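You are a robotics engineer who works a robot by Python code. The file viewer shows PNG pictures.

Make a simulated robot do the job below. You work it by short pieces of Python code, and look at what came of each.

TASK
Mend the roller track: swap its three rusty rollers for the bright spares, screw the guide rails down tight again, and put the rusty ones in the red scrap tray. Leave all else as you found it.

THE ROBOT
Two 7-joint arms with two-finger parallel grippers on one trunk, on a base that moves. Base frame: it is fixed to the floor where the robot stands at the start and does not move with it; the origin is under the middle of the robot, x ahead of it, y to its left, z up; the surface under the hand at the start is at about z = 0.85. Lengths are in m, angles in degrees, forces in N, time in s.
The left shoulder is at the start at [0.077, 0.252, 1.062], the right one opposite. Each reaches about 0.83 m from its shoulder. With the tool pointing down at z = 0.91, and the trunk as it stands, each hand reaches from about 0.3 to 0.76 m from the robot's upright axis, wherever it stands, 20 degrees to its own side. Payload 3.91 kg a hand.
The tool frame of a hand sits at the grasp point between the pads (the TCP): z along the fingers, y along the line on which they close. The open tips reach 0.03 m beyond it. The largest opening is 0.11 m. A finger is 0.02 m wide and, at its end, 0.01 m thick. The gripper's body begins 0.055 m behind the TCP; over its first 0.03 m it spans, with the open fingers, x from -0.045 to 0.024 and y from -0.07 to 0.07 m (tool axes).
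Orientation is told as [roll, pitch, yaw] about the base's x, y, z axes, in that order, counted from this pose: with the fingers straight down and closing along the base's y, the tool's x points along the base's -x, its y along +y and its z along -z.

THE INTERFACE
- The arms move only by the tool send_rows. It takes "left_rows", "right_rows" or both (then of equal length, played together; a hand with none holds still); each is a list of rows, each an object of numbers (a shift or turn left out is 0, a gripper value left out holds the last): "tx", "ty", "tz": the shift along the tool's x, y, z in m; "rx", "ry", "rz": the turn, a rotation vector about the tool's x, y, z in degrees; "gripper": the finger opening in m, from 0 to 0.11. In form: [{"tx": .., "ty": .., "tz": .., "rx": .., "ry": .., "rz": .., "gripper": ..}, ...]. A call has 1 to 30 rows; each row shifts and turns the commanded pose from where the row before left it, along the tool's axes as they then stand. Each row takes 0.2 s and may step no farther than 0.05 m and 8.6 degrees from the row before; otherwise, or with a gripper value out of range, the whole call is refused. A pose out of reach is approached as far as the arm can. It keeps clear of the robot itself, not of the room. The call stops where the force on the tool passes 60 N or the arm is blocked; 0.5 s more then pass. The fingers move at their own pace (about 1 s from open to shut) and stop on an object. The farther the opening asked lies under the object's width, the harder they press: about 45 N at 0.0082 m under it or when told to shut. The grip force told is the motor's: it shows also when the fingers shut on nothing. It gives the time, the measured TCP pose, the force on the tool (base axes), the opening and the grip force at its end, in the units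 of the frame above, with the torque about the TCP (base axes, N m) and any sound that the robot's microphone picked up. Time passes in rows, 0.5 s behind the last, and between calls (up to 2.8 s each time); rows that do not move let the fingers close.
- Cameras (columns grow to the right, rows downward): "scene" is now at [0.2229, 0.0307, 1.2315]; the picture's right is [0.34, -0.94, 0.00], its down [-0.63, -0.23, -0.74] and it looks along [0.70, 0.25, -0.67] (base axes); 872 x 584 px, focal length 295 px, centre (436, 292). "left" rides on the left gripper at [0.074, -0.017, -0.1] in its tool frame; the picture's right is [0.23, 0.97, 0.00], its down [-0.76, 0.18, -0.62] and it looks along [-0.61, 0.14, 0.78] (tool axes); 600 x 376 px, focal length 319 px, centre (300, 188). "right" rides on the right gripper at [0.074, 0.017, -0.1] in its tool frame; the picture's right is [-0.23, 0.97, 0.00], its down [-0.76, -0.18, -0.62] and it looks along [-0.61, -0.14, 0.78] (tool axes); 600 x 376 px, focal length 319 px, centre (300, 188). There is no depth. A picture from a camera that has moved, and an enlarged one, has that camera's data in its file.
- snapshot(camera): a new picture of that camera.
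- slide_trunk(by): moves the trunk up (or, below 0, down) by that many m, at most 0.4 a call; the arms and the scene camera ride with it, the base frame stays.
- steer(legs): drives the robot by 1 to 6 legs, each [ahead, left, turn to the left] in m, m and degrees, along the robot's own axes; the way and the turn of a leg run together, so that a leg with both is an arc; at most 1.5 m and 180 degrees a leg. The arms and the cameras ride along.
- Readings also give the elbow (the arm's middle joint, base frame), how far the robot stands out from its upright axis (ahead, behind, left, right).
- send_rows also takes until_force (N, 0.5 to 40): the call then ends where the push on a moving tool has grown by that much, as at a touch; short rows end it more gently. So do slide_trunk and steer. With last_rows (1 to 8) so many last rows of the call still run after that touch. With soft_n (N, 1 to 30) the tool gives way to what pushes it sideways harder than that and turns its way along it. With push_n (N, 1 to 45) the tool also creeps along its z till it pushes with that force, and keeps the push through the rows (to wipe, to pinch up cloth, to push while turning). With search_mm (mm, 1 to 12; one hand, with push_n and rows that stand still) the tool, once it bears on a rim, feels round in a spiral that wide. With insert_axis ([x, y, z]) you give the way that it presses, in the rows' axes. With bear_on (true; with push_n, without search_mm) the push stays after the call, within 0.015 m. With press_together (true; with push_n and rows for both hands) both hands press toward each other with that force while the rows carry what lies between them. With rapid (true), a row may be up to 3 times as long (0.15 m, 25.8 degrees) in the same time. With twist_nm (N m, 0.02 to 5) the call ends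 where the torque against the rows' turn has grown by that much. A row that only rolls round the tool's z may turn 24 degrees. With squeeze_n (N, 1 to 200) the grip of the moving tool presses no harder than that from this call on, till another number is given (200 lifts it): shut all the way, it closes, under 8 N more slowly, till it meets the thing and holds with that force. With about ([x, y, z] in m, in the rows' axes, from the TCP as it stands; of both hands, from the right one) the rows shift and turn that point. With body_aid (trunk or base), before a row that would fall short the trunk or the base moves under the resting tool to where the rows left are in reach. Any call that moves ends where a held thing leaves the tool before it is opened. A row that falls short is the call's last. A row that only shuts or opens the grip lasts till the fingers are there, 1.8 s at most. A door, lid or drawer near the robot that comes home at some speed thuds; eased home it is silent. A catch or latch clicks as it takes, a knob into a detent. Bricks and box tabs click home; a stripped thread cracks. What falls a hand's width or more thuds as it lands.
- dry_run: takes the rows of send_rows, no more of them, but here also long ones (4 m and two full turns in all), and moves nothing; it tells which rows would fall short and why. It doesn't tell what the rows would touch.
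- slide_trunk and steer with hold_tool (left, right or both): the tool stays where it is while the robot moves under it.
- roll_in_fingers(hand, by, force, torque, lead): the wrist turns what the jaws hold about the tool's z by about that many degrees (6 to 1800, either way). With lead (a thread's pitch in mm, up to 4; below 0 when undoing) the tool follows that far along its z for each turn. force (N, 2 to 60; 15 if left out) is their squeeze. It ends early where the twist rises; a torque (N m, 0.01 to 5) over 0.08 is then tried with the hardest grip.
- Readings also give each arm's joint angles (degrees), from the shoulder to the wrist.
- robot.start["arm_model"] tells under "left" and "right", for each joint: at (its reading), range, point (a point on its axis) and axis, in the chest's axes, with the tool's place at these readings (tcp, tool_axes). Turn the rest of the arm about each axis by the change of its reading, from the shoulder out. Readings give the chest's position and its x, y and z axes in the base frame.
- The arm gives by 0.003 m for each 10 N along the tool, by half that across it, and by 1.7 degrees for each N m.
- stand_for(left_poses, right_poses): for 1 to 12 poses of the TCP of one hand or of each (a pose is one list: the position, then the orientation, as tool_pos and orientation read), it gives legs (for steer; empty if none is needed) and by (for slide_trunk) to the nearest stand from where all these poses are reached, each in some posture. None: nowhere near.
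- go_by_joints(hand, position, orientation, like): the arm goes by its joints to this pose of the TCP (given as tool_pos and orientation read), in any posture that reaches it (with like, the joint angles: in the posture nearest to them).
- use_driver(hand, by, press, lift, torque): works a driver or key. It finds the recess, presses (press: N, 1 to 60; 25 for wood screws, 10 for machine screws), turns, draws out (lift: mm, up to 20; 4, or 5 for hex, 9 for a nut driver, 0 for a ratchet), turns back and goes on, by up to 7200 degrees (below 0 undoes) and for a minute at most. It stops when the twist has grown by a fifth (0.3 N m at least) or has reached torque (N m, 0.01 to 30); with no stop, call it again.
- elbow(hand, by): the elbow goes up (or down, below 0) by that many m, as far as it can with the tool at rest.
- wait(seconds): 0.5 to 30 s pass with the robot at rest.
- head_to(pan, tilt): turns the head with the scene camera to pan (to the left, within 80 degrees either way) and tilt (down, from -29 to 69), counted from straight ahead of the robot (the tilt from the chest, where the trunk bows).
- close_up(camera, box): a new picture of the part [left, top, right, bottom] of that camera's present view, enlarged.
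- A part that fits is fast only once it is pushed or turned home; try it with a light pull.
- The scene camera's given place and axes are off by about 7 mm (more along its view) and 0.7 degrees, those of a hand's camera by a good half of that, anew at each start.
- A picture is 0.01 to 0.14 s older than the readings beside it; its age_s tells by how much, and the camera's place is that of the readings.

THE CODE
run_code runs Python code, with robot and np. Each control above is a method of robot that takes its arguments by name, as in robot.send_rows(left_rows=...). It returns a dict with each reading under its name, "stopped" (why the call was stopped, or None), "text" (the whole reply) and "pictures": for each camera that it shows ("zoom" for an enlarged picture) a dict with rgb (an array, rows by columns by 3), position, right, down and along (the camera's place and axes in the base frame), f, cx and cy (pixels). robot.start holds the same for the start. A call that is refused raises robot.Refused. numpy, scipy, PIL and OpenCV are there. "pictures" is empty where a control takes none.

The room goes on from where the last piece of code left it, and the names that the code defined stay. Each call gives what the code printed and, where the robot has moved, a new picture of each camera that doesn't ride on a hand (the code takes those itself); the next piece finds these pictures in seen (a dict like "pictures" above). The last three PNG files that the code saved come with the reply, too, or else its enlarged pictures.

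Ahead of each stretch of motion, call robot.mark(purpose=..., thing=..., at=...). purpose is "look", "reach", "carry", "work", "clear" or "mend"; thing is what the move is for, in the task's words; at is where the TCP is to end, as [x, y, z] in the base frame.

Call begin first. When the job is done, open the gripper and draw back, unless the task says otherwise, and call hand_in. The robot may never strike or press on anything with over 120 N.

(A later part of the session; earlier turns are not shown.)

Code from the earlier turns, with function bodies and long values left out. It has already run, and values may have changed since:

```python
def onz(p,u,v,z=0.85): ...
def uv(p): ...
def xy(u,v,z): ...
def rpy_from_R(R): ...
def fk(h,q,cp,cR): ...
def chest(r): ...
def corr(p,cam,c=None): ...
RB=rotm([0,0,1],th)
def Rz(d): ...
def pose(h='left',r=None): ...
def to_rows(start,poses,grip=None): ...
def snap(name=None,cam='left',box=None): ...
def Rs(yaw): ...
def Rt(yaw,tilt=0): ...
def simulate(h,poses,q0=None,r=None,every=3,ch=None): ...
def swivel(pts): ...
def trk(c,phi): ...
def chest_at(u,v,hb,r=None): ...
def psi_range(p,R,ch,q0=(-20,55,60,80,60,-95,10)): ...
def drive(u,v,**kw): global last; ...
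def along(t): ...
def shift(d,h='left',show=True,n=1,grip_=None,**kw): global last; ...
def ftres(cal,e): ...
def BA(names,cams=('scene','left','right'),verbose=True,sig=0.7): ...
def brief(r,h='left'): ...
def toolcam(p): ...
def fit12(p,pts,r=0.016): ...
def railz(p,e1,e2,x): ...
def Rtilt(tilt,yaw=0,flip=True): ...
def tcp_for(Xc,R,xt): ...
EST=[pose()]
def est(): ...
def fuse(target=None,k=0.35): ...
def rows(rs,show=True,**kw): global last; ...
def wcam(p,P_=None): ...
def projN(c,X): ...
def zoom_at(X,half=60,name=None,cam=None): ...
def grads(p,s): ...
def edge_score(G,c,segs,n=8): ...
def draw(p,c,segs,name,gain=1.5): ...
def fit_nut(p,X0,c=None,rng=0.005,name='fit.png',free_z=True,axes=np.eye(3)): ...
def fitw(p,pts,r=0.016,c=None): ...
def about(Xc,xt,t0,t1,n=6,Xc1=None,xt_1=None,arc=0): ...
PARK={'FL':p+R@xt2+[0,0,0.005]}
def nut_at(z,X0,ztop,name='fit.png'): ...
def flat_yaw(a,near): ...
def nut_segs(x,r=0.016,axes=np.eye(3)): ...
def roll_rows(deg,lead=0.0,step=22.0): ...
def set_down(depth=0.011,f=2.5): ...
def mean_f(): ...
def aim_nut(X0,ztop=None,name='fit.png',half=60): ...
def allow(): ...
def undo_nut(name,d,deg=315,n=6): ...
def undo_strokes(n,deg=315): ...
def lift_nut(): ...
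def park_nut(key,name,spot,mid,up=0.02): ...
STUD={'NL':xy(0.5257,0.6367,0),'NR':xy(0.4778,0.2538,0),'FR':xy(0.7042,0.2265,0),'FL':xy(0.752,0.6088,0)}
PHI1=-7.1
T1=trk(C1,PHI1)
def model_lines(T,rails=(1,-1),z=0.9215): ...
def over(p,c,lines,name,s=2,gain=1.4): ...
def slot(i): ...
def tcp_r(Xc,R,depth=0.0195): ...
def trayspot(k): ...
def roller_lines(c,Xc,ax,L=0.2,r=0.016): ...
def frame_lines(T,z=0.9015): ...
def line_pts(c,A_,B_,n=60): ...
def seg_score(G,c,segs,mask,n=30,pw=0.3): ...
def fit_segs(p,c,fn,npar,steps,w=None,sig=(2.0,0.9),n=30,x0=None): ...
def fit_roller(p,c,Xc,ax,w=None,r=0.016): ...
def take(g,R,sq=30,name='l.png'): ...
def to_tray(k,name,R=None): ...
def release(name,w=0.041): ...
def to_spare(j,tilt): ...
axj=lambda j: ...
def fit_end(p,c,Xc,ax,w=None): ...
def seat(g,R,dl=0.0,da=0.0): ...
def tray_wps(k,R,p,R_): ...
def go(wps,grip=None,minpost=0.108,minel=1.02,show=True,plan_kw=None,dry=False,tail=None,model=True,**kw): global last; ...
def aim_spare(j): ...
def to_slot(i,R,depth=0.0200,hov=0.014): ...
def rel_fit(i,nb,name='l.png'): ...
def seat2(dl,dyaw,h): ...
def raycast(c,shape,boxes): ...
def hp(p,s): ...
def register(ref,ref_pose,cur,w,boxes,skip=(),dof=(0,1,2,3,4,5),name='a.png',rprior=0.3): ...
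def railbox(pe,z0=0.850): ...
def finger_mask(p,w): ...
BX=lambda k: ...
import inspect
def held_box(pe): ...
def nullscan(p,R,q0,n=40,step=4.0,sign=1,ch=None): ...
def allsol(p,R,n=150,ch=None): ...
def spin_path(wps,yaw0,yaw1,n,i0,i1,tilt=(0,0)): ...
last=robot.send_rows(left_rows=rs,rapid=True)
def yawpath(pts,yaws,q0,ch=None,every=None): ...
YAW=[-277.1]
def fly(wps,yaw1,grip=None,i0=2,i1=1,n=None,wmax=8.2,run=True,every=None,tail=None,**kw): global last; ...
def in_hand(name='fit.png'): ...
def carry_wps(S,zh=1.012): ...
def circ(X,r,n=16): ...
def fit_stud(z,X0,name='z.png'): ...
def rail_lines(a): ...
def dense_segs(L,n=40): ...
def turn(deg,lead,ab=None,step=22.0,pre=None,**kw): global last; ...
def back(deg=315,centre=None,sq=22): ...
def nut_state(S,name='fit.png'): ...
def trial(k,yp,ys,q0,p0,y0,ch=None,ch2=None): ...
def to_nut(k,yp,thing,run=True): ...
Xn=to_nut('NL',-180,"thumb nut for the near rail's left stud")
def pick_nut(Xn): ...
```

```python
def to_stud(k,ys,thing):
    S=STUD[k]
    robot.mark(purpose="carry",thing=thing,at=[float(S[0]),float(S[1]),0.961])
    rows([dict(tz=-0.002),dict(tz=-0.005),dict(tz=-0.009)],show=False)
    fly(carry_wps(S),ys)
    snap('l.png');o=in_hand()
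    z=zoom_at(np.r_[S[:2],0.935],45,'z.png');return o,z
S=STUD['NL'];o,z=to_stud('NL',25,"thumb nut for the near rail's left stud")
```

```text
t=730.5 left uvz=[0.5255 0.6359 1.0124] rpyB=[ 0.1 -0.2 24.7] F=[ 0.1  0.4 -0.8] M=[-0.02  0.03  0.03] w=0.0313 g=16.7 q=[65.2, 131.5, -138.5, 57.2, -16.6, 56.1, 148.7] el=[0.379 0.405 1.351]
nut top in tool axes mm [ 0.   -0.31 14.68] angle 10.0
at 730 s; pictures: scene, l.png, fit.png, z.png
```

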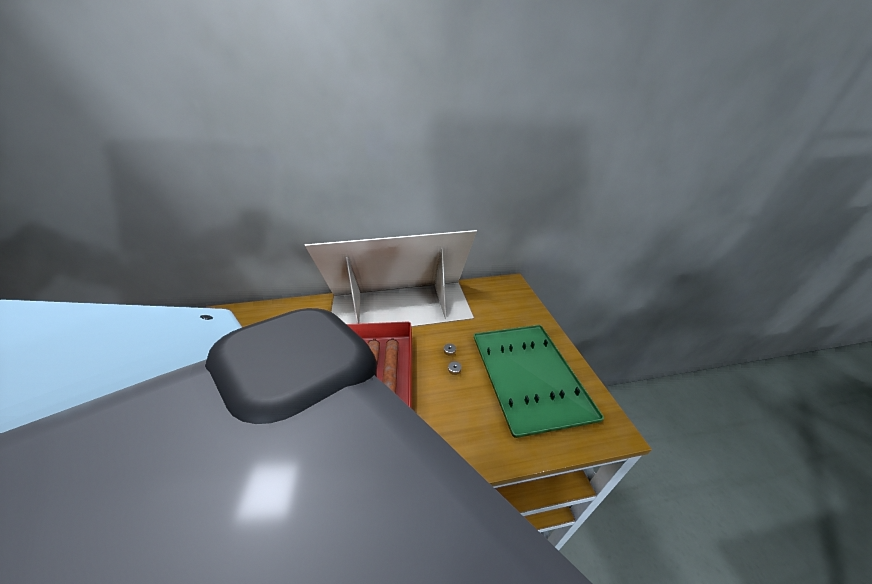

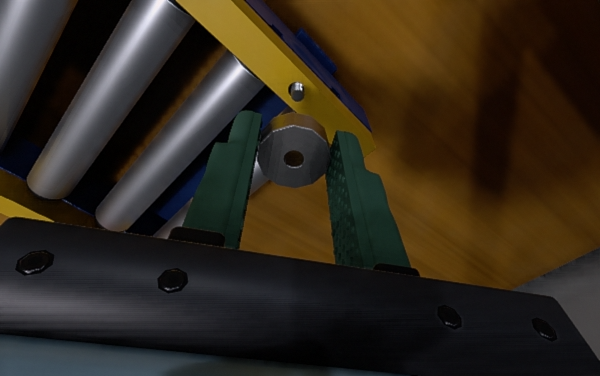

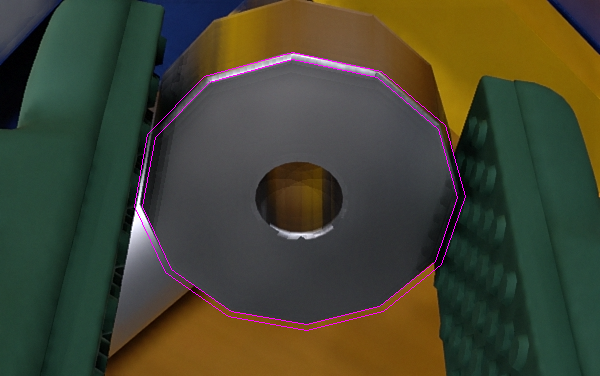

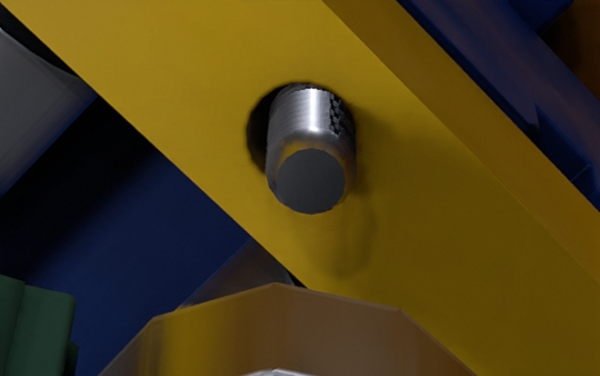

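```python
Xs=fit_stud(z,onz(wcam(z),311,181,0.935));print(uv(S))
off=np.array([-0.0017,-0.0001,0.0176])
def put_on(Xs,off):
    R=Rt(YAW[0]);g=Xs-R@[off[0],off[1],0];z0=0.9443+off[2]
    go([(np.r_[g[:2],z0+0.014],R)],plan_kw=dict(vmax=0.012),show=False)
    go([(np.r_[g[:2],z0-0.005],R)],until_force=3,plan_kw=dict(vmax=0.002,ease=(0,0)))
    print(mean_f(),'nut top z',round(est()[0][2]-off[2],4));snap('l.png');zoom_at(est()[0]+est()[1]@[0,0,0.017],70,'z2.png')
assert np.linalg.norm((Xs-S)[:2])<0.004
put_on(Xs,off)
```

```text
stud [0.5243 0.6367 0.935 ] r 2.97
[0.5257 0.6367 0.    ]
t=733.6 left uvz=[0.5234 0.6379 0.967 ] rpyB=[ 0.  -0.2 24.8] F=[-0.1 -0.1  0.3] M=[-0.02  0.02  0.  ] w=0.0313 g=16.7 q=[72.8, 129.1, -144.8, 54.6, -17.0, 53.2, 148.2] el=[0.386 0.413 1.321]
    ["stopped in row 7 (left hand): the force on the tool changed by as much as was asked; the commanded pose now lies on the row's line, as far along as the tool got"]
[-0.12 -0.08  0.3 ] nut top z 0.9494
at 734 s; pictures: scene, z.png, l.png, z2.png
```

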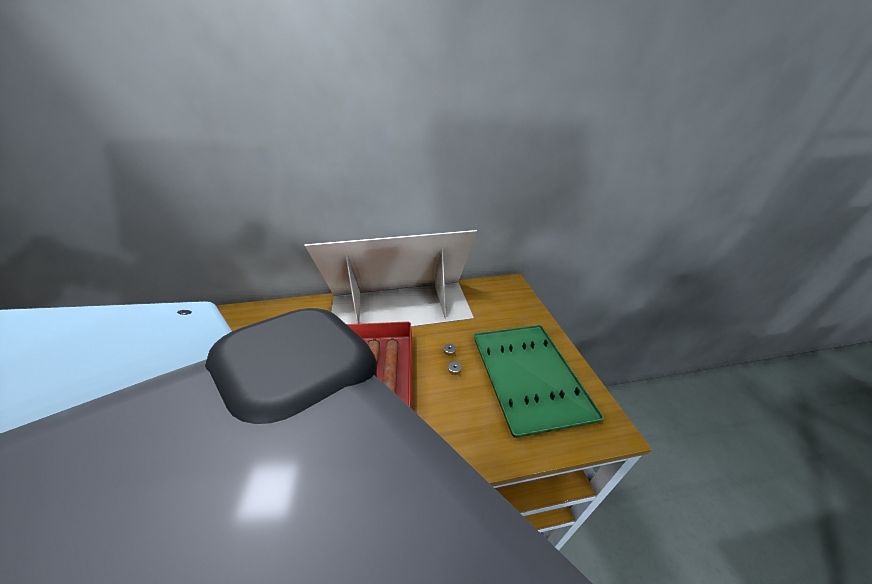

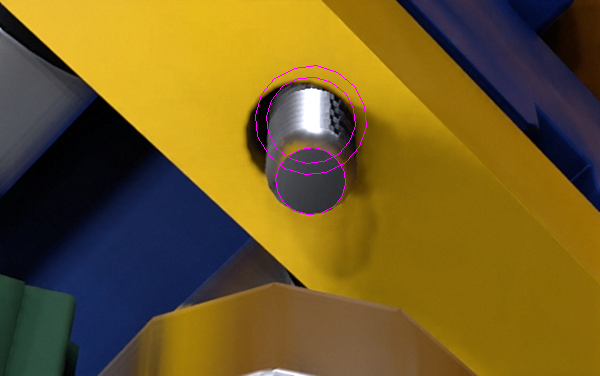

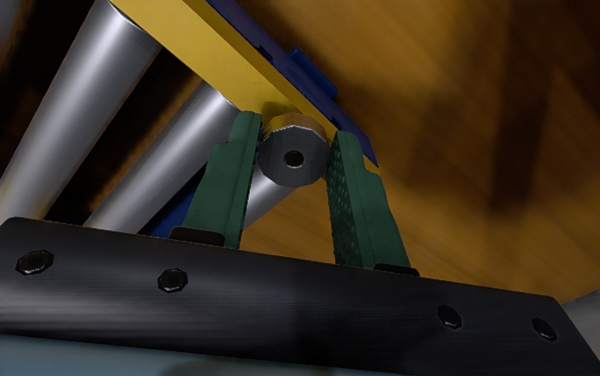

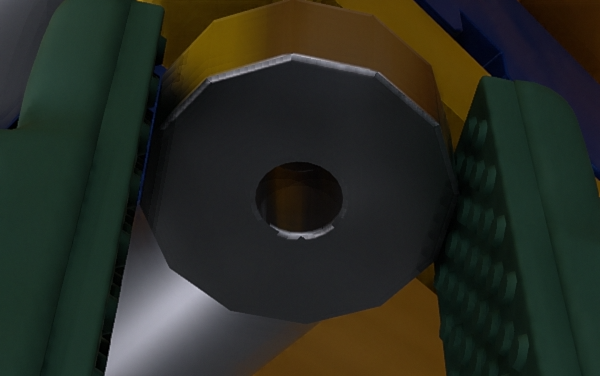

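```python
pm=est();print(uv(pm[0]))
zz=snap('z1.png',box=[220,10,400,123]);zb=snap('z2.png',box=[300,90,420,165])
# hover camera: stored stud fit was made with the hover estimate; rebuild it from the zoom's own data
def lat(c,u,v,zh=0.9215):
    X=onz(c,u,v,zh);return np.round(((RB@Rz(PHI1)).T@(X-T1(0,0)))[:2]*1e3,2)
ch_=corr(z) if 'corr' in globals() else z
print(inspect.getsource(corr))
print('hover: edges',[lat(ch_,*q_) for q_ in ((0,0),(150,140),(290,271),(322,0),(460,128),(600,259))],'stud',lat(ch_,311,181,0.935),lat(ch_,311,181,0.933))
draw(zz,wcam(zz),dense_segs(rail_lines(-0.114)),'z3.png')
```

```text
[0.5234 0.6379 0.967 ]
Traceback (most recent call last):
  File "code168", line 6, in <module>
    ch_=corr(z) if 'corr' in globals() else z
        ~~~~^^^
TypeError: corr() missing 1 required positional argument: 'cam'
at 734 s; pictures: z1.png, z2.png
```

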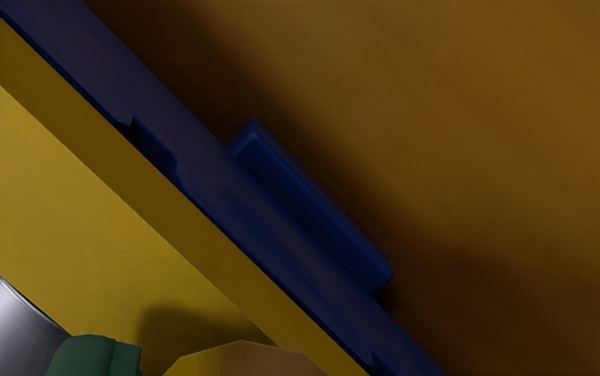

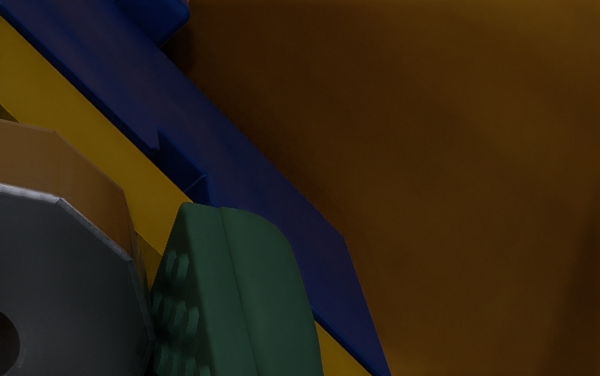

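```python
z_before=est()[0][2]
last=robot.send_rows(left_rows=[{},{},{}],push_n=5,search_mm=3);fuse();brief(last)
print(mean_f(),'nut top z',round(est()[0][2]-off[2],4),'sank',z_before-est()[0][2]);snap('l.png');zoom_at(est()[0]+est()[1]@[0,0,0.017],70,'z2.png')
```

```text
t=746.5 left uvz=[0.5235 0.6342 0.9614] rpyB=[ 0.8 -0.1 24.7] F=[ 0.3  1.1 -1.9] M=[ 0.05 -0.05  0.04] w=0.0313 g=16.9 q=[72.2, 128.3, -145.8, 55.6, -16.2, 51.4, 148.3] el=[0.387 0.412 1.319]
    ['the left tool went since the first touch: [0.0003, -0.0003, -0.0006]', 'stopped in row 3 (left hand): it sank and bears again, or is held from two sides; the commanded pose is now the measured one']
[-0.55 -0.08  3.6 ] nut top z 0.9438 sank 0.005599999999999938
at 747 s; pictures: scene, l.png, z2.png
```

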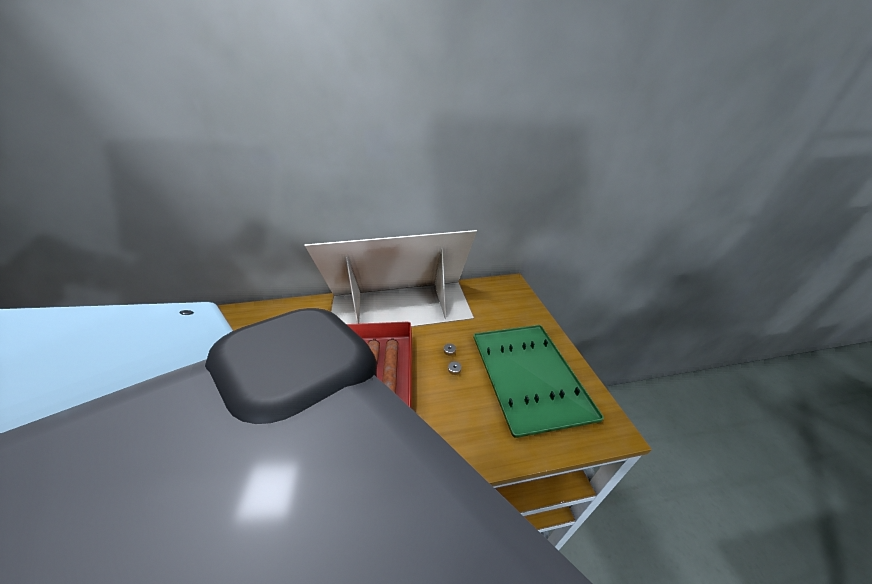

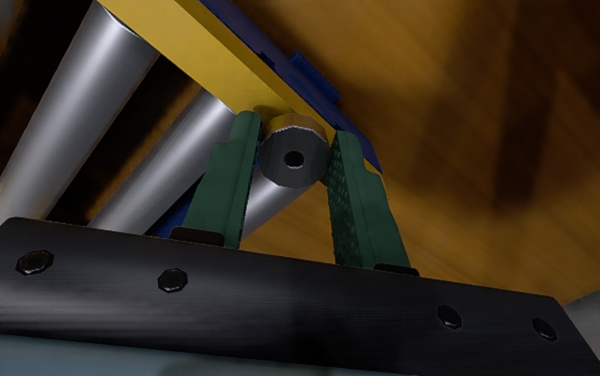

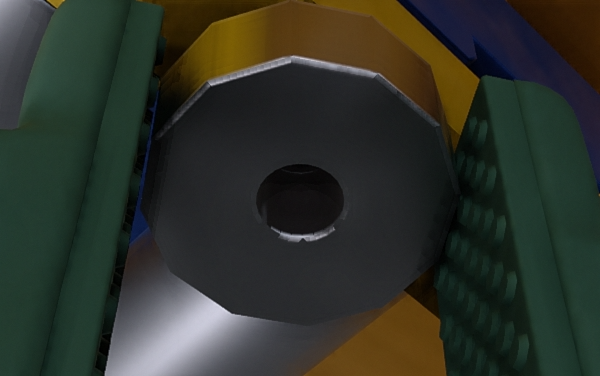

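```python
p,R=est();YAW[0]=24.7
q,m=yawpath([p,p],[24.7,24.7-300],last['left_joint angles']);print(np.round(q),np.round(m,3));assert m[0]>0.15 and m[1]>0.1 and m[3]<0.002
robot.mark(purpose="work",thing="screw the near rail's left thumb nut down",at=[float(Xs[0]),float(Xs[1]),0.955])
turn(300,0.00125*300/360+0.0006,ab=[-0.0016,0,0],twist_nm=0.15)
snap('l.png');z=zoom_at(est()[0]+est()[1]@[0,0,0.016],70,'z.png')
```

```text
[  94.  143. -118.   55.  -68.   67. -133.] [0.203 0.111 1.259 0.   ]
t=750.0 left uvz=[0.5241 0.634  0.9613] rpyB=[ 0.1 -0.6 84.6] F=[0.7 2.5 0.4] M=[ 0.11 -0.21 -0.01] w=0.0314 g=17.3 q=[95.2, 142.8, -117.1, 55.6, -70.2, 67.7, -131.9] el=[0.311 0.435 1.255]
   yaw -275.3
at 750 s; pictures: scene, l.png, z.png
```

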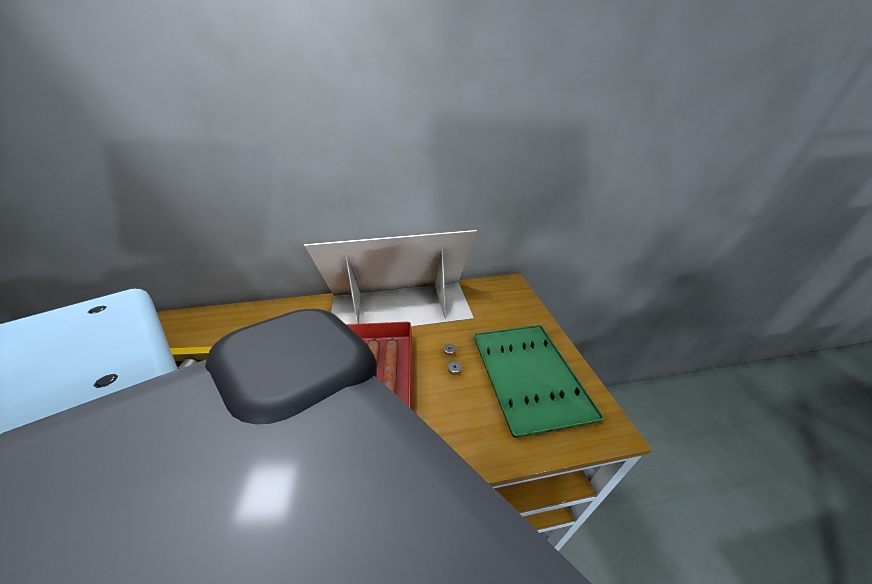

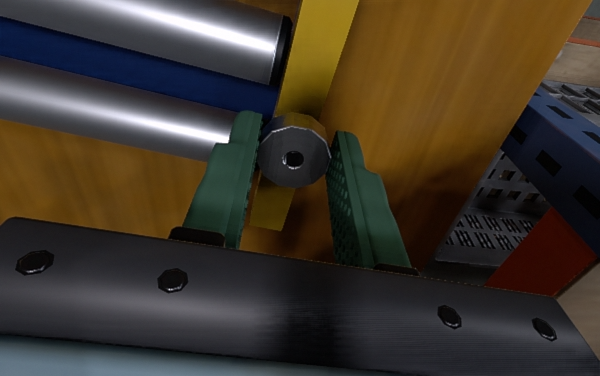

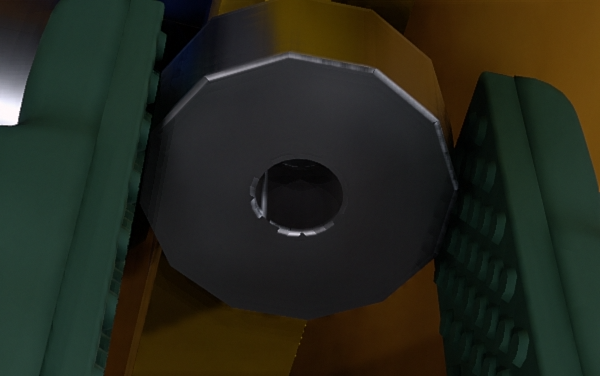

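```python
def back_centred(deg,ztop,S,sq=40):
    rows([{'gripper':0.041}]+roll_rows(-deg),show=False);YAW[0]+=deg;assert not last['stopped']
    X,a=aim_nut(np.r_[S[:2],ztop],ztop,half=70);print('  centre',uv(X),'tcp',uv(est()[0]),np.round(rpy_from_R(RB.T@est()[1]),1))
    assert np.linalg.norm((X-est()[0])[:2])<0.0045
    rs=to_rows(est(),[(np.r_[X[:2],ztop+0.0165],Rt(YAW[0]))])
    rows(rs+[{},{'gripper':0.0}],squeeze_n=sq);assert 0.028<last['left_width']<0.033
    return X
Xc=back_centred(292.5,0.9432,Xs)
turn(300,0.00125*300/360,twist_nm=0.2);tot=600
```

```text
fit [0.5227 0.6355 0.9466] 10.9
  centre [0.5243 0.6366 0.9432] tcp [0.5244 0.6337 0.9606] [ 0.7  0.1 17.1]
t=755.2 left uvz=[0.5252 0.6362 0.9603] rpyB=[-0.1  0.2 17. ] F=[ 0.3 -0.8  0.1] M=[-0.01 -0.01  0.04] w=0.0287 g=40.0 q=[76.5, 130.0, -143.3, 53.3, -23.1, 54.1, 143.5] el=[0.376 0.418 1.308]
t=758.6 left uvz=[0.5249 0.6361 0.9588] rpyB=[-0.3  0.1 76.8] F=[ 3.8 -0.5  0.2] M=[ 0.02 -0.01  0.04] w=0.0287 g=39.5 q=[97.3, 142.7, -116.0, 53.6, -71.8, 69.3, -140.8] el=[0.309 0.434 1.248]
   yaw -283.0
at 759 s; pictures: scene, fit.png
```

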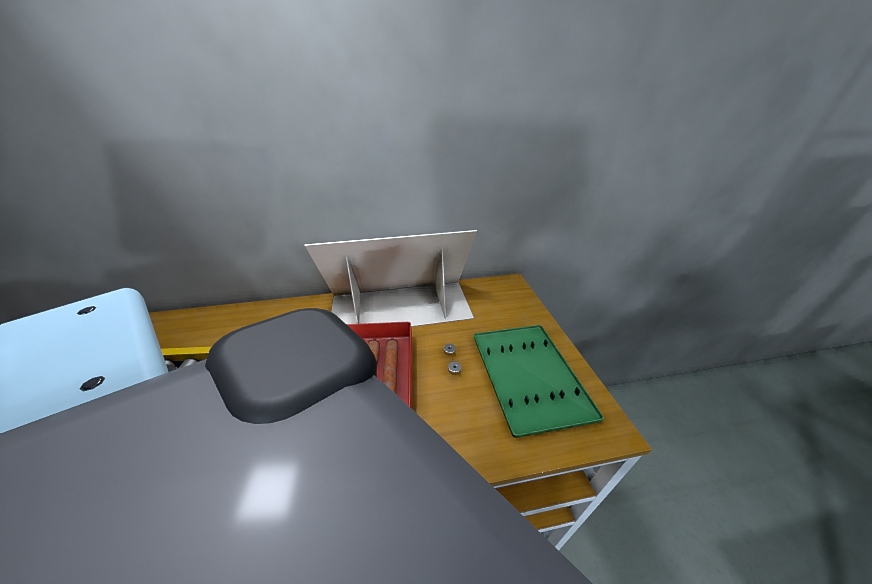

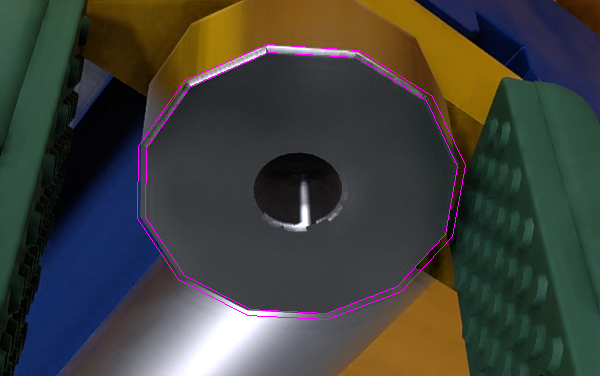

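```python
def run_down(tot,S,n=4):
    for i in range(n):
        back(sq=42)
        near=tot+315>1380
        y0=YAW[0];turn(315,0.00125*315/360,step=14 if near else 22,twist_nm=0.36 if near else 0.25);tot+=y0-YAW[0];print('total',round(tot))
        if last['stopped'] or last['left_moment'][2]>0.1: break
    nut_state(S);snap('l.png');return tot
tot=run_down(tot,Xc)
```

```text
regrip w 0.0286 F [ 0.4 -1.8  0.6] q7 157.7 None
t=766.7 left uvz=[0.5234 0.6361 0.9574] rpyB=[-0.2  0.  76.7] F=[ 1.  -2.9  2. ] M=[ 0.02 -0.01  0.04] w=0.0286 g=45.4 q=[97.8, 142.8, -115.8, 53.5, -72.3, 69.6, -140.7] el=[0.311 0.437 1.248]
   yaw -283.0
total 915
  regrip w 0.0286 F [ 3.3  0.4 -0.1] q7 158.0 None
t=774.9 left uvz=[0.5252 0.636  0.9564] rpyB=[-0.2  0.  77. ] F=[3.2 0.1 0.8] M=[-0.02 -0.15  0.  ] w=0.0286 g=45.3 q=[98.0, 142.8, -115.8, 53.3, -72.5, 69.4, -140.6] el=[0.312 0.438 1.243]
   yaw -283.0
total 1230
  regrip w 0.0286 F [ 0.6 -1.9  1.1] q7 158.6 None
t=785.7 left uvz=[0.5258 0.6366 0.9558] rpyB=[  0.1   0.1 108.6] F=[ 0.6 -1.6 -0.1] M=[-0.04  0.01 -0.22] w=0.0286 g=45.0 q=[96.6, 142.1, -117.8, 53.5, -69.9, 68.0, -109.2] el=[0.315 0.438 1.252]
    ['stopped in row 22 (left hand): the torque grew by the amount asked; the commanded pose is now the measured one']
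   yaw -251.4
total 1513
   nut top [0.5258 0.6367 0.9397] angle 25.5
at 786 s; pictures: scene, fit.png, l.png
```

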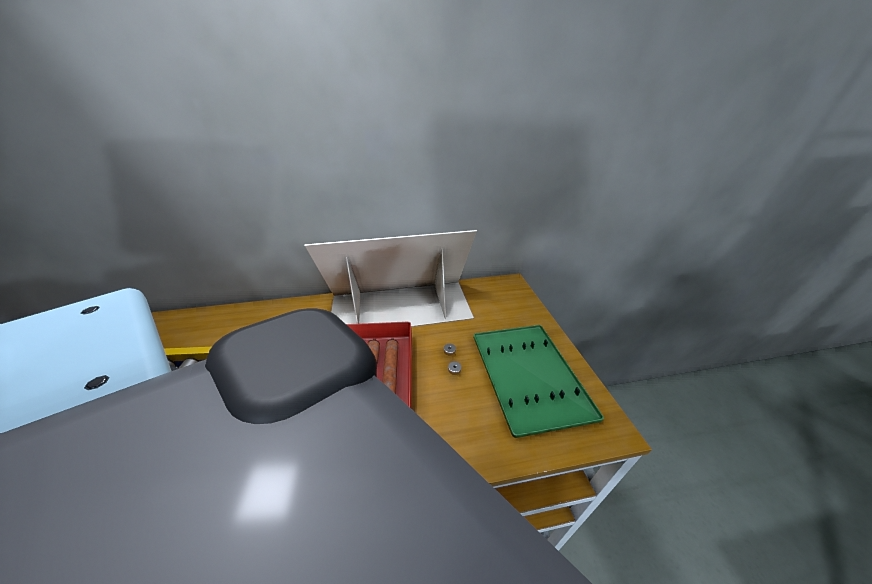

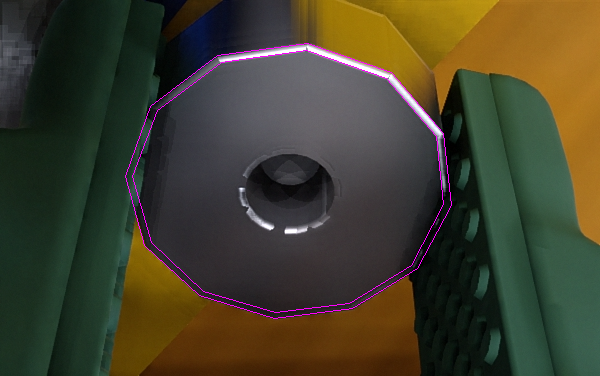

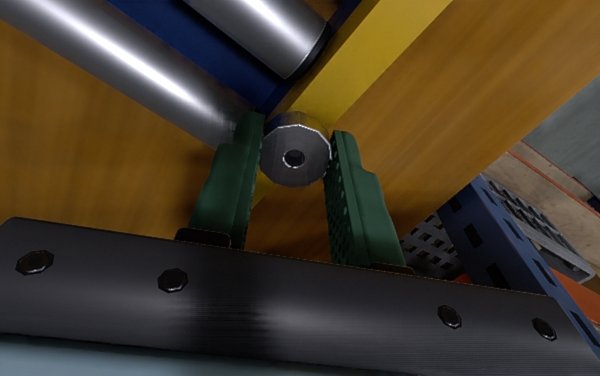

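```python
q=to_nut('NR',-270,'',run=False)
p,R=est()
for ys in (-130,-100,-85): trial('NR',-270,ys,last['left_joint angles'],p,YAW[0])
```

```text
0 [0.526 0.637 0.972] [  94.  142. -116.   54.  -69.   70. -109.] err 0.000 elbow [0.31 0.44 1.26] post 0.203 0.111
3 [0.543 0.54  1.   ] [  79.  147. -113.   83.  -66.   60.  -90.] err 0.000 elbow [0.29 0.43 1.33] post 0.211 0.162
6 [0.563 0.429 0.999] [  72.  146. -108.  104.  -72.   54.  -71.] err 0.000 elbow [0.31 0.42 1.36] post 0.222 0.219
9 [0.583 0.317 0.998] [  68.  139. -100.  117.  -81.   53.  -49.] err 0.000 elbow [0.35 0.41 1.37] post 0.232 0.232
12 [0.604 0.205 0.996] [ 64. 127. -89. 124. -87.  56. -29.] err 0.000 elbow [0.42 0.39 1.36] post 0.259 0.259
15 [0.624 0.094 0.992] [ 63. 110. -77. 122. -91.  65. -14.] err 0.000 elbow [0.5  0.34 1.31] post 0.323 0.323
18 [ 0.644 -0.018  0.985] [ 64.  90. -69. 114. -96.  77.  -6.] err 0.000 elbow [0.56 0.27 1.25] post 0.416 0.416
21 [ 0.664 -0.129  0.969] [  68.   69.  -67.   97. -101.   85.   -7.] err 0.000 elbow [0.59 0.17 1.19] post 0.520 0.505
24 [ 0.675 -0.189  0.925] [  69.   57.  -69.   83. -105.   83.  -11.] err 0.000 elbow [0.59 0.1  1.16] post 0.580 0.535
min post elbow 0.203 link 0.111, min elbow z 1.16, max err 0.0002
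25 [  69.   57.  -69.   83. -105.   83.  -11.] [0.203 0.111 1.158 0.   ]
NR -270 -130 park [  68.   55.  -73.   79. -106.   78.  -11.] [0.203 0.11  1.148 0.   ] 
   stud [  51.  137. -107.  140. -109.   31.  113.] [0.239 0.239 1.158 0.   ] 
   strokes [  13.  133.  -92.  140. -164.    8. -137.] [  69.  142. -112.  140. -107.   46.  105.] [0.226 0.226 1.366 0.   ]
NR -270 -100 park [  68.   55.  -73.   79. -106.   78.  -11.] [0.203 0.11  1.148 0.   ] 
   stud [  51.  137. -107.  140. -109.   31.  143.] [0.238 0.238 1.158 0.   ] 
   strokes [  13.  133.  -92.  140. -164.    8. -107.] [  69.  142. -112.  140. -107.   46.  135.] [0.226 0.226 1.366 0.   ]
NR -270 -85 park [  68.   55.  -73.   79. -106.   78.  -11.] [0.203 0.11  1.148 0.   ] 
   stud [  51.  137. -107.  140. -109.   31.  158.] [0.238 0.238 1.158 0.   ] 
   strokes [  13.  133.  -92.  140. -164.    8.  -92.] [  69.  142. -112.  140. -107.   46.  150.] [0.226 0.226 1.366 0.   ]
at 786 s; pictures: scene
```

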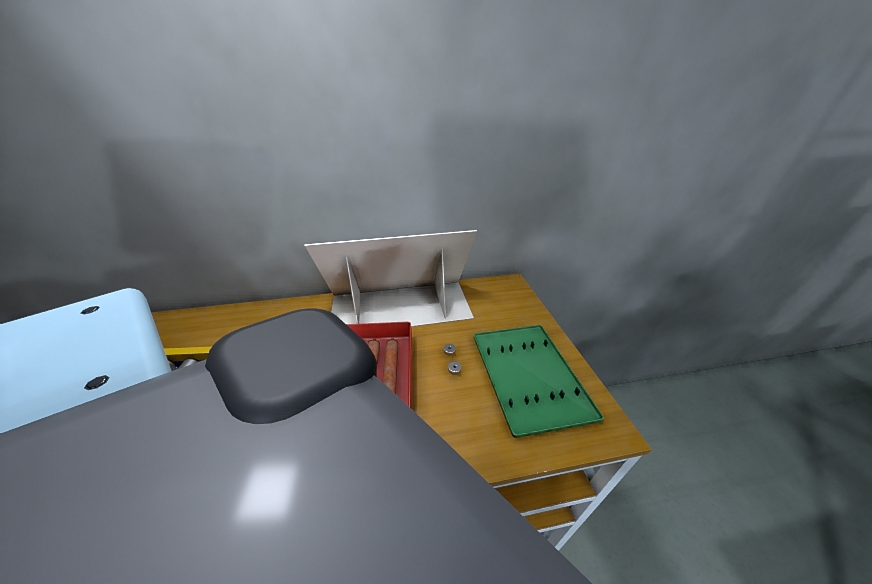

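```python
Xn=to_nut('NR',-270,"thumb nut for the near rail's right stud")
```

```text
t=791.7 left uvz=[ 0.6814 -0.189   0.9214] rpyB=[ 0.3 -0.5 90.8] F=[ 0.5 -0.8  0.8] M=[-0.01  0.02  0.  ] w=0.0437 g=0.1 q=[50.4, 47.2, -36.5, 80.5, -122.6, 97.3, -17.8] el=[0.56  0.092 1.092]
fit [ 0.6709 -0.1904  0.8685] 7.4
[ 0.6708 -0.1905  0.868 ] [ 0.6746 -0.1895  0.8684]
at 792 s; pictures: scene, l.png, fit.png
```

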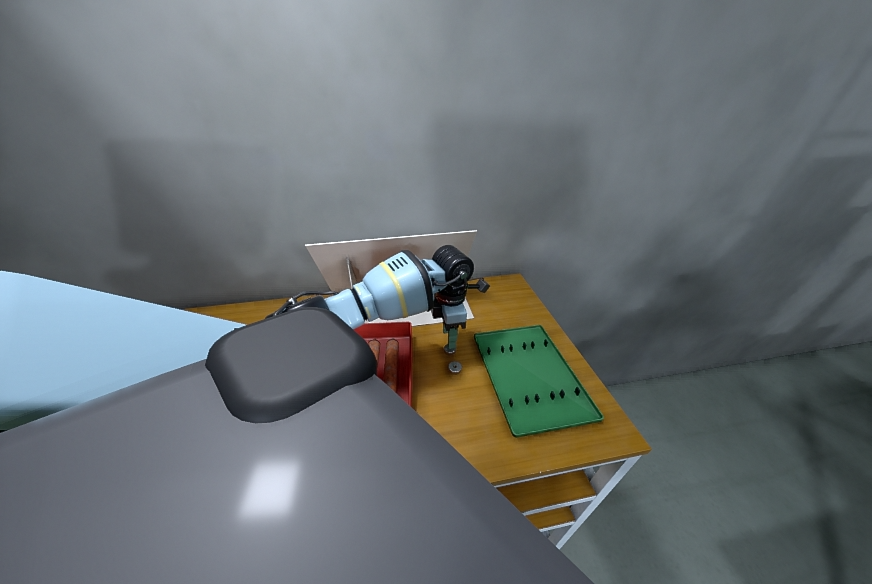

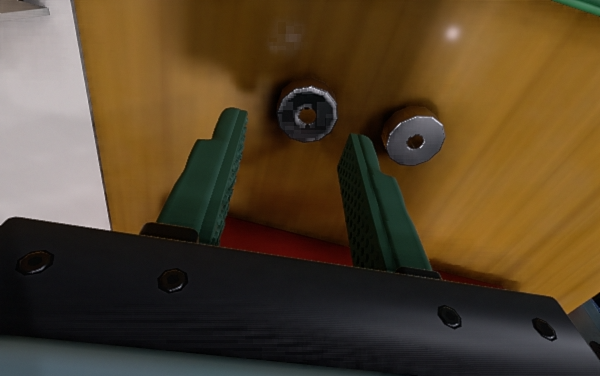

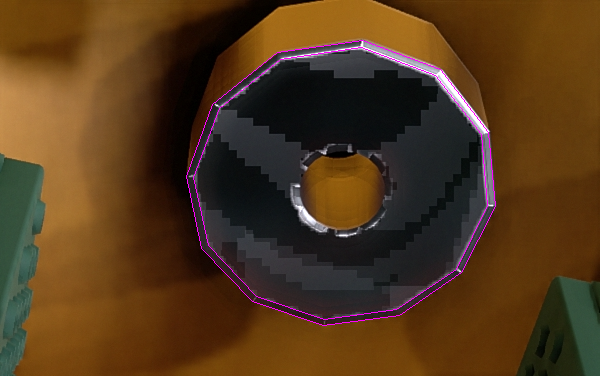

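```python
r=robot.snapshot(camera='left');print(r['text'][:900]);print(last['text'][-500:])
```

```text
taken
ght_joint angles: [117.7, 57.7, -82.7, 122.6, -67.9, 103.5, -92.0]
right_elbow: [-0.142, -0.5306, 1.3221]
left joints allow a turn about the tool's z of: [160.0, -210.0]
trunk travel left (down, up): [-0.506, 0.008]
robot x, y, heading: [0.0601, -0.0142, -42.5]
stands out: [0.583, 0.28, 0.561, 0.584]
chest position: [0.0531, -0.0115, 1.2572]
chest axes: [[0.7273, -0.669, -0.1531], [0.677, 0.736, 0.0001], [0.1127, -0.1037, 0.9882]]
head pan, tilt: [44.9, 36.2]
stops so far: 1, the hardest at 63 N
at 792 s; pictures: none, as the robot has not moved
```

```python
pc=r['pictures']['left'];p,R=pose()
print(uv(np.array(pc['position'])-R@[0.074,-0.017,-0.1]),uv(p))
p_now=np.array(pc['position'])-R@[0.074,-0.017,-0.1]
EST[0]=(p_now,R)
Xn,a=aim_nut(PARK['NR'],0.868);print(uv(Xn))
```

```text
[ 0.683  -0.1886  0.9226] [ 0.6814 -0.189   0.9214]
fit [ 0.6768 -0.1895  0.8676] 8.2
[ 0.6768 -0.19    0.868 ]
at 792 s; pictures: fit.png
```

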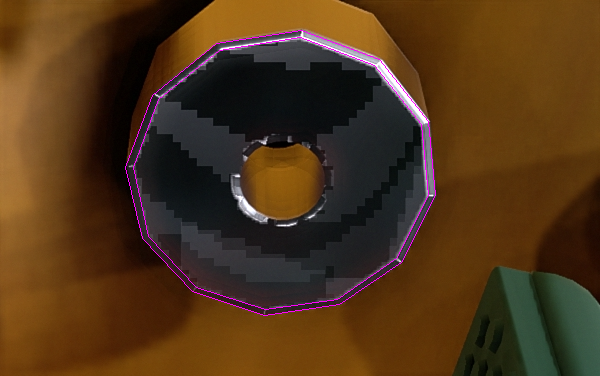

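```python
p,R=est();R1=Rt(YAW[0])
go([(np.r_[(p+0.6*(Xn-p))[:2],0.9105],R1)],plan_kw=dict(vmax=0.006))
print(uv(est()[0]))
Xn,a=aim_nut(PARK['NR'],0.868);print(uv(Xn),'rel',RB.T@(Xn-est()[0]))
```

```text
t=792.7 left uvz=[ 0.6781 -0.1897  0.9089] rpyB=[-0.2  0.2 89.8] F=[-0.4  0.4 -0.8] M=[0.02 0.01 0.01] w=0.0437 g=0.0 q=[49.0, 47.2, -36.9, 80.9, -123.1, 95.2, -18.3] el=[0.559 0.095 1.088]
[ 0.6789 -0.1895  0.9099]
fit [ 0.6758 -0.1899  0.8664] 8.3
[ 0.676 -0.191  0.868] rel [-0.0029 -0.0015 -0.0419]
at 793 s; pictures: scene, fit.png
```

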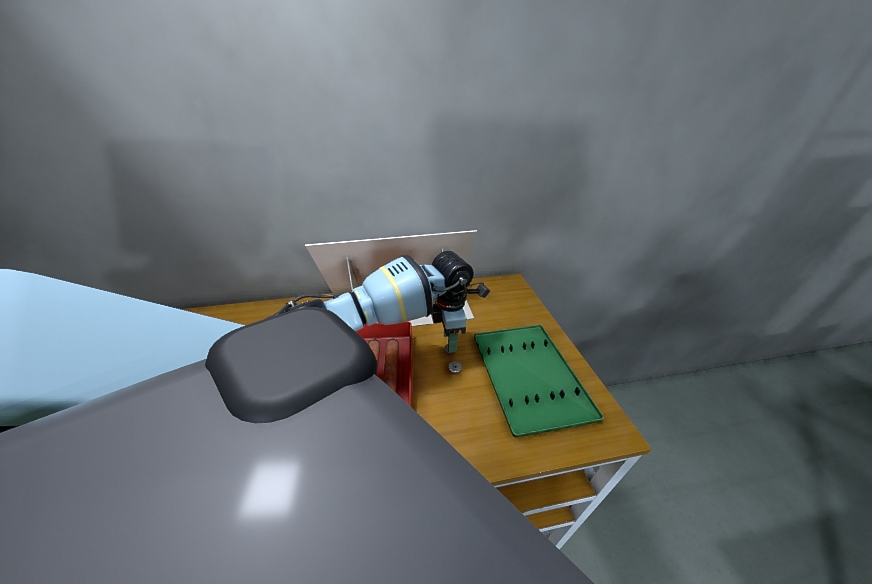

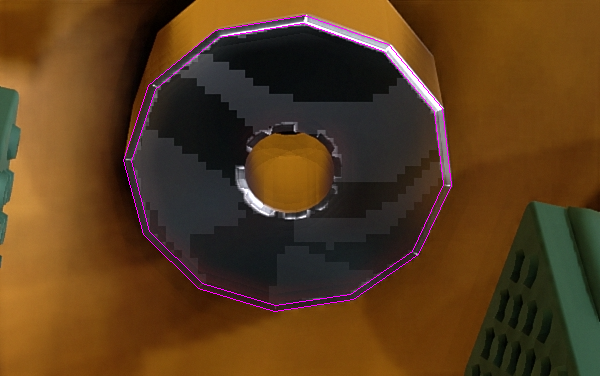

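```python
Xn=xy(0.676,-0.1904,0.868)
g=np.r_[Xn[:2],0.8862];R=Rt(YAW[0])
go([(g+[0,0,0.017],R),(g,R)],until_force=5,plan_kw=dict(vmax=0.006,ease=(0,0)),show=False)
assert not last['stopped']
rows([{'gripper':0.0},{},{}],squeeze_n=20);print(mean_f())
snap('l.png');o=in_hand()
q=fly(carry_wps(STUD['NR']),-95,run=False,every=3)
```

```text
t=795.8 left uvz=[ 0.6765 -0.1909  0.885 ] rpyB=[-0.2  0.3 89.8] F=[0.8 0.1 0.4] M=[ 0.04 -0.01  0.03] w=0.0291 g=17.4 q=[47.7, 46.0, -37.9, 78.9, -124.2, 92.2, -18.7] el=[0.552 0.093 1.081]
[-0.19  0.02  0.02]
nut top in tool axes mm [-0.62 -0.01 18.5 ] angle 7.9
0 [ 0.676 -0.191  0.896] [  48.   47.  -38.   79. -124.   94.  -19.] err 0.000 elbow [0.55 0.09 1.08] post 0.577 0.535
3 [ 0.669 -0.175  0.96 ] [  49.   51.  -33.   89. -120.  102.   -5.] err 0.000 elbow [0.56 0.11 1.1 ] post 0.564 0.533
6 [ 0.646 -0.122  0.992] [  40.   59.  -24.  103. -114.  106.   24.] err 0.000 elbow [0.56 0.17 1.11] post 0.511 0.503
9 [ 0.618 -0.061  1.005] [  21.   69.   -9.  116. -107.  102.   52.] err 0.000 elbow [0.55 0.24 1.14] post 0.444 0.444
12 [0.59  0.002 1.011] [ -13.   69.   24.  126. -105.  102.   75.] err 0.000 elbow [0.52 0.3  1.14] post 0.375 0.375
15 [0.563 0.064 1.012] [ -26.   55.   43.  135. -109.  112.   92.] err 0.000 elbow [0.45 0.33 1.1 ] post 0.318 0.318
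18 [0.535 0.127 1.012] [ -37.   43.   58.  141. -110.  114.  106.] err 0.000 elbow [0.38 0.37 1.08] post 0.272 0.272
21 [0.507 0.189 1.012] [ -44.   30.   70.  143. -109.  115.  117.] err 0.000 elbow [0.3  0.39 1.08] post 0.251 0.251
24 [0.481 0.247 1.012] [ -48.   19.   79.  143. -110.  115.  121.] err 0.000 elbow [0.23 0.39 1.08] post 0.251 0.251
25 [0.478 0.254 1.012] [ -48.   18.   80.  143. -110.  115.  119.] err 0.000 elbow [0.23 0.39 1.08] post 0.251 0.251
min post elbow 0.249 link 0.249, min elbow z 1.08, max err 0.0002
26 [ -48.   18.   80.  143. -110.  115.  119.] [0.249 0.249 1.082 0.   ]
at 796 s; pictures: scene, l.png, fit.png
```

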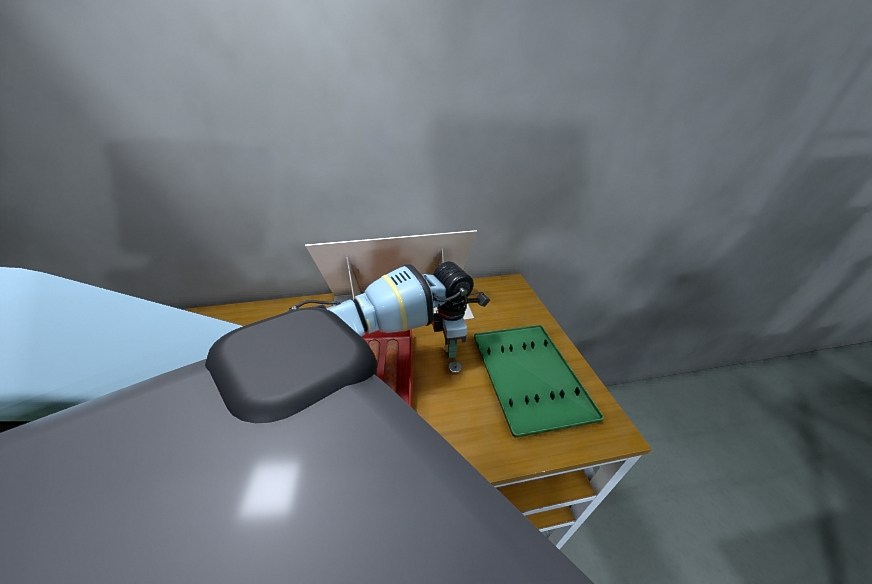

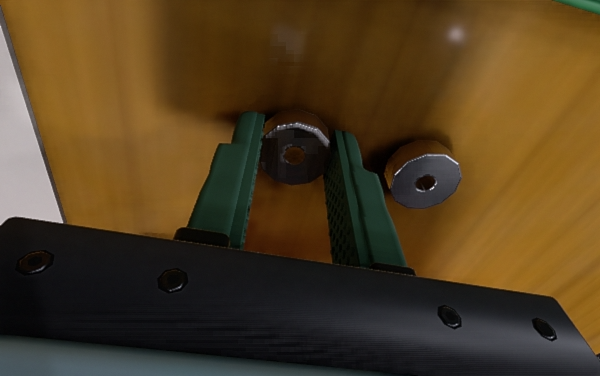

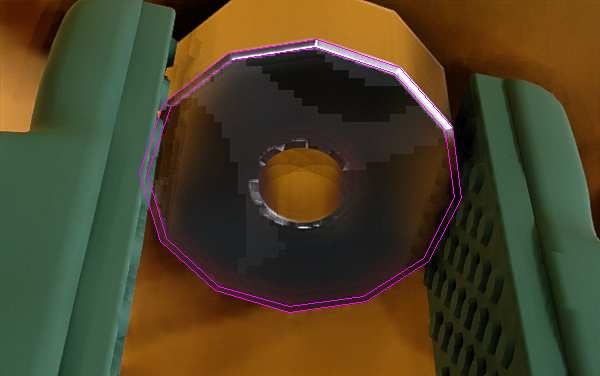

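```python
p,R=est();S=STUD['NR'];h=np.r_[S[:2],1.012]
def tryW(W,ys,q0=None,**k):
    n=max(int(np.ceil(abs(ys-YAW[0])/8.2+1.5))+3,16)
    poses=spin_path(W,YAW[0],ys,n,2,n-1)+[(np.r_[S[:2],zz],Rt(ys)) for zz in (0.99,0.975,0.96)]
    q=simulate('left',poses,q0=q0,every=None);m=list(simulate.m);el=uv(fk('left',q,*chest(last))[2][3]);print(np.round(q),np.round(m,3),np.round(el,2));return q
tryW(carry_wps(S),-95)
tryW([p+[0,0,0.035],xy(0.68,-0.15,0.975),xy(0.68,0.1,0.98),xy(0.6,0.26,1.0),h],-95)
tryW([p+[0,0,0.035],xy(0.68,-0.15,0.975),xy(0.69,0.2,0.98),xy(0.6,0.33,1.0),h],-95)
tryW([p+[0,0,0.035],xy(0.62,-0.18,0.975),xy(0.5,-0.05,0.98),xy(0.48,0.15,1.0),h],-95)
sc=nullscan(p+[0,0,0.016],R,last['left_joint angles'],n=16,step=5)
for q,e,el,c in sc[::2]:
    print('elbow',np.round(el,3),end=' -> ');tryW(carry_wps(S),-95,q0=q)
```

```text
[ -41.   11.   72.  140. -123.  114.  110.] [0.249 0.249 1.041 0.   ] [0.21 0.35 1.04]
[ -41.   11.   72.  140. -123.  114.  110.] [0.25 0.25 1.04 0.  ] [0.21 0.35 1.04]
[  4. 133. -89. 140. -29.  -8.  80.] [0.336 0.336 1.084 0.   ] [0.49 0.24 1.46]
[ -44.   12.   71.  140. -122.  112.  112.] [0.248 0.248 1.051 0.034] [0.21 0.36 1.05]
elbow [0.555 0.094 1.085] -> [ -41.   11.   72.  140. -123.  114.  110.] [0.249 0.249 1.041 0.   ] [0.21 0.35 1.04]
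elbow [0.564 0.097 1.1  ] -> [  41.  136. -103.  140. -110.   24.  152.] [0.293 0.293 1.098 0.   ] [0.41 0.35 1.43]
elbow [0.571 0.099 1.115] -> [  51.  138. -106.  140. -108.   31.  147.] [0.266 0.266 1.113 0.   ] [0.38 0.37 1.42]
elbow [0.578 0.1   1.13 ] -> [  55.  138. -108.  140. -107.   34.  145.] [0.257 0.257 1.128 0.   ] [0.37 0.38 1.41]
elbow [0.583 0.1   1.144] -> [  55.  138. -108.  140. -107.   34.  145.] [0.25  0.25  1.142 0.   ] [0.37 0.38 1.41]
elbow [0.588 0.098 1.158] -> [  55.  138. -108.  140. -107.   34.  145.] [0.234 0.234 1.156 0.   ] [0.37 0.38 1.41]
elbow [0.591 0.096 1.172] -> [  55.  138. -108.  140. -107.   34.  145.] [0.22  0.22  1.169 0.   ] [0.37 0.38 1.41]
elbow [0.594 0.093 1.185] -> [  55.  138. -108.  140. -107.   34.  145.] [0.211 0.211 1.182 0.   ] [0.37 0.38 1.41]
at 796 s; pictures: none, as the robot has not moved
```

```python
robot.mark(purpose="carry",thing="thumb nut for the near rail's right stud",at=[float(S[0]),float(S[1]),0.962])
rows([dict(tz=-0.002),dict(tz=-0.005),dict(tz=-0.009)],show=False)
e0=est();last=robot.elbow(hand='left',by=0.045);fuse(e0);brief(last)
q=fly(carry_wps(S),-95,run=False);assert q[1]>100
fly(carry_wps(S),-95)
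snap('l.png');o2=in_hand()
z=zoom_at(np.r_[S[:2],0.935],45,'z.png')
```

```text
t=797.9 left uvz=[ 0.6744 -0.1904  0.9003] rpyB=[-0.2  0.4 89.8] F=[ 0.1 -0.4 -0.4] M=[ 0.01 -0.02 -0.02] w=0.0291 g=16.3 q=[59.7, 53.5, -57.7, 81.2, -112.0, 85.2, -13.1] el=[0.579 0.102 1.125]
26 [ 39. 147. -97. 143. -88.  26. 132.] [0.273 0.273 1.129 0.001]
t=803.7 left uvz=[0.477  0.2549 1.0137] rpyB=[  0.2   0.1 -95.3] F=[-0.2 -0.4 -1. ] M=[-0.01  0.    0.02] w=0.0291 g=17.5 q=[37.1, 146.7, -96.6, 143.3, -88.6, 24.3, 132.3] el=[0.368 0.33  1.483]
nut top in tool axes mm [-0.6  -0.01 18.65] angle 2.7
at 804 s; pictures: scene, l.png, fit.png, z.png
```

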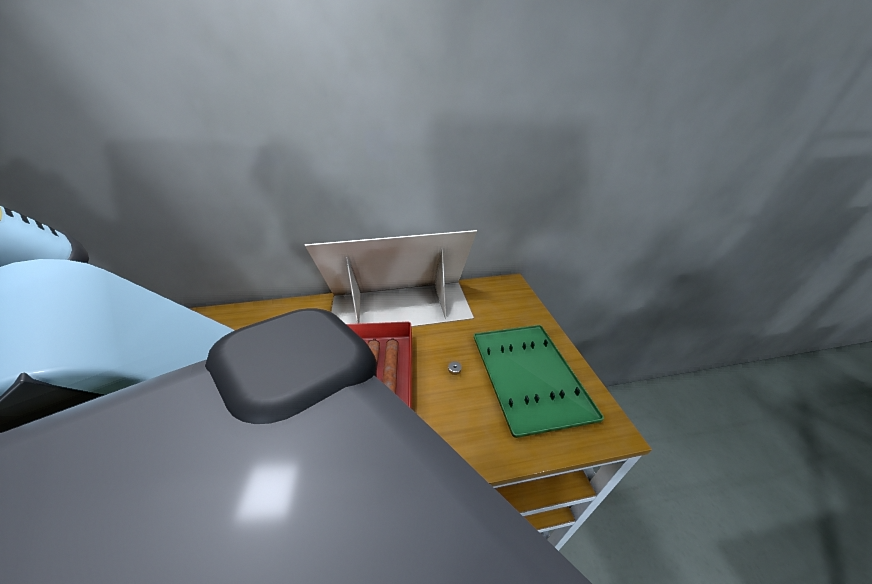

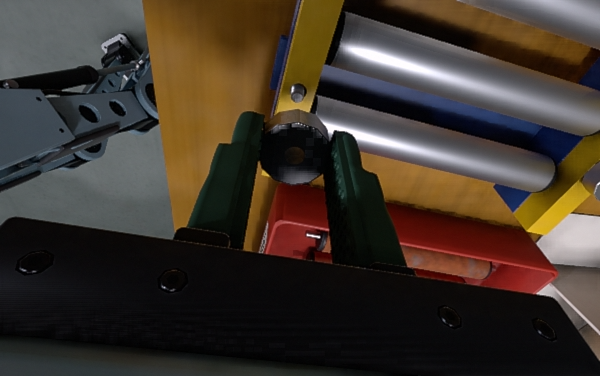

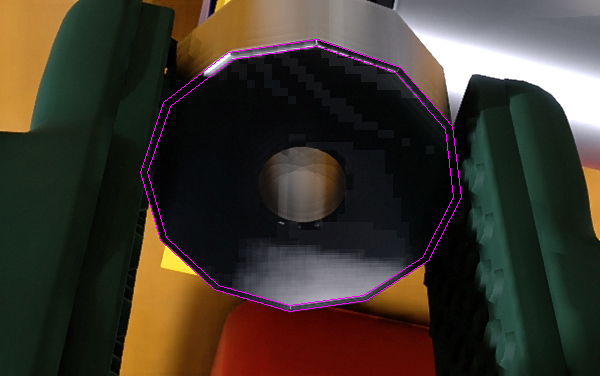

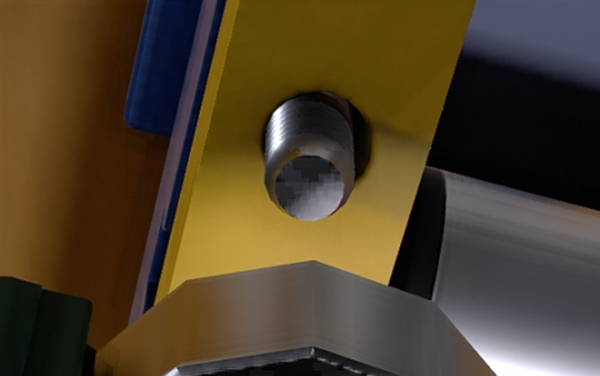

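```python
Xs=fit_stud(z,onz(wcam(z),309,188,0.9335));print(uv(S))
off=np.array([-0.0004,0.0,0.0182])
assert np.linalg.norm((Xs-S)[:2])<0.004
put_on(Xs,off)
```

```text
stud [0.4786 0.2539 0.9335] r 2.98
[0.4778 0.2538 0.    ]
t=807.4 left uvz=[0.4775 0.2559 0.963 ] rpyB=[ -0.4  -0.1 -94.7] F=[-2.2  0.1  0.8] M=[-0.01  0.   -0.04] w=0.0291 g=17.1 q=[42.1, 136.6, -103.3, 140.0, -108.2, 24.9, 150.0] el=[0.4   0.352 1.436]
    ["stopped in row 9 (left hand): the force on the tool changed by as much as was asked; the commanded pose now lies on the row's line, as far along as the tool got"]
[-2.23  0.09  0.8 ] nut top z 0.9448
at 807 s; pictures: scene, z.png, l.png, z2.png
```

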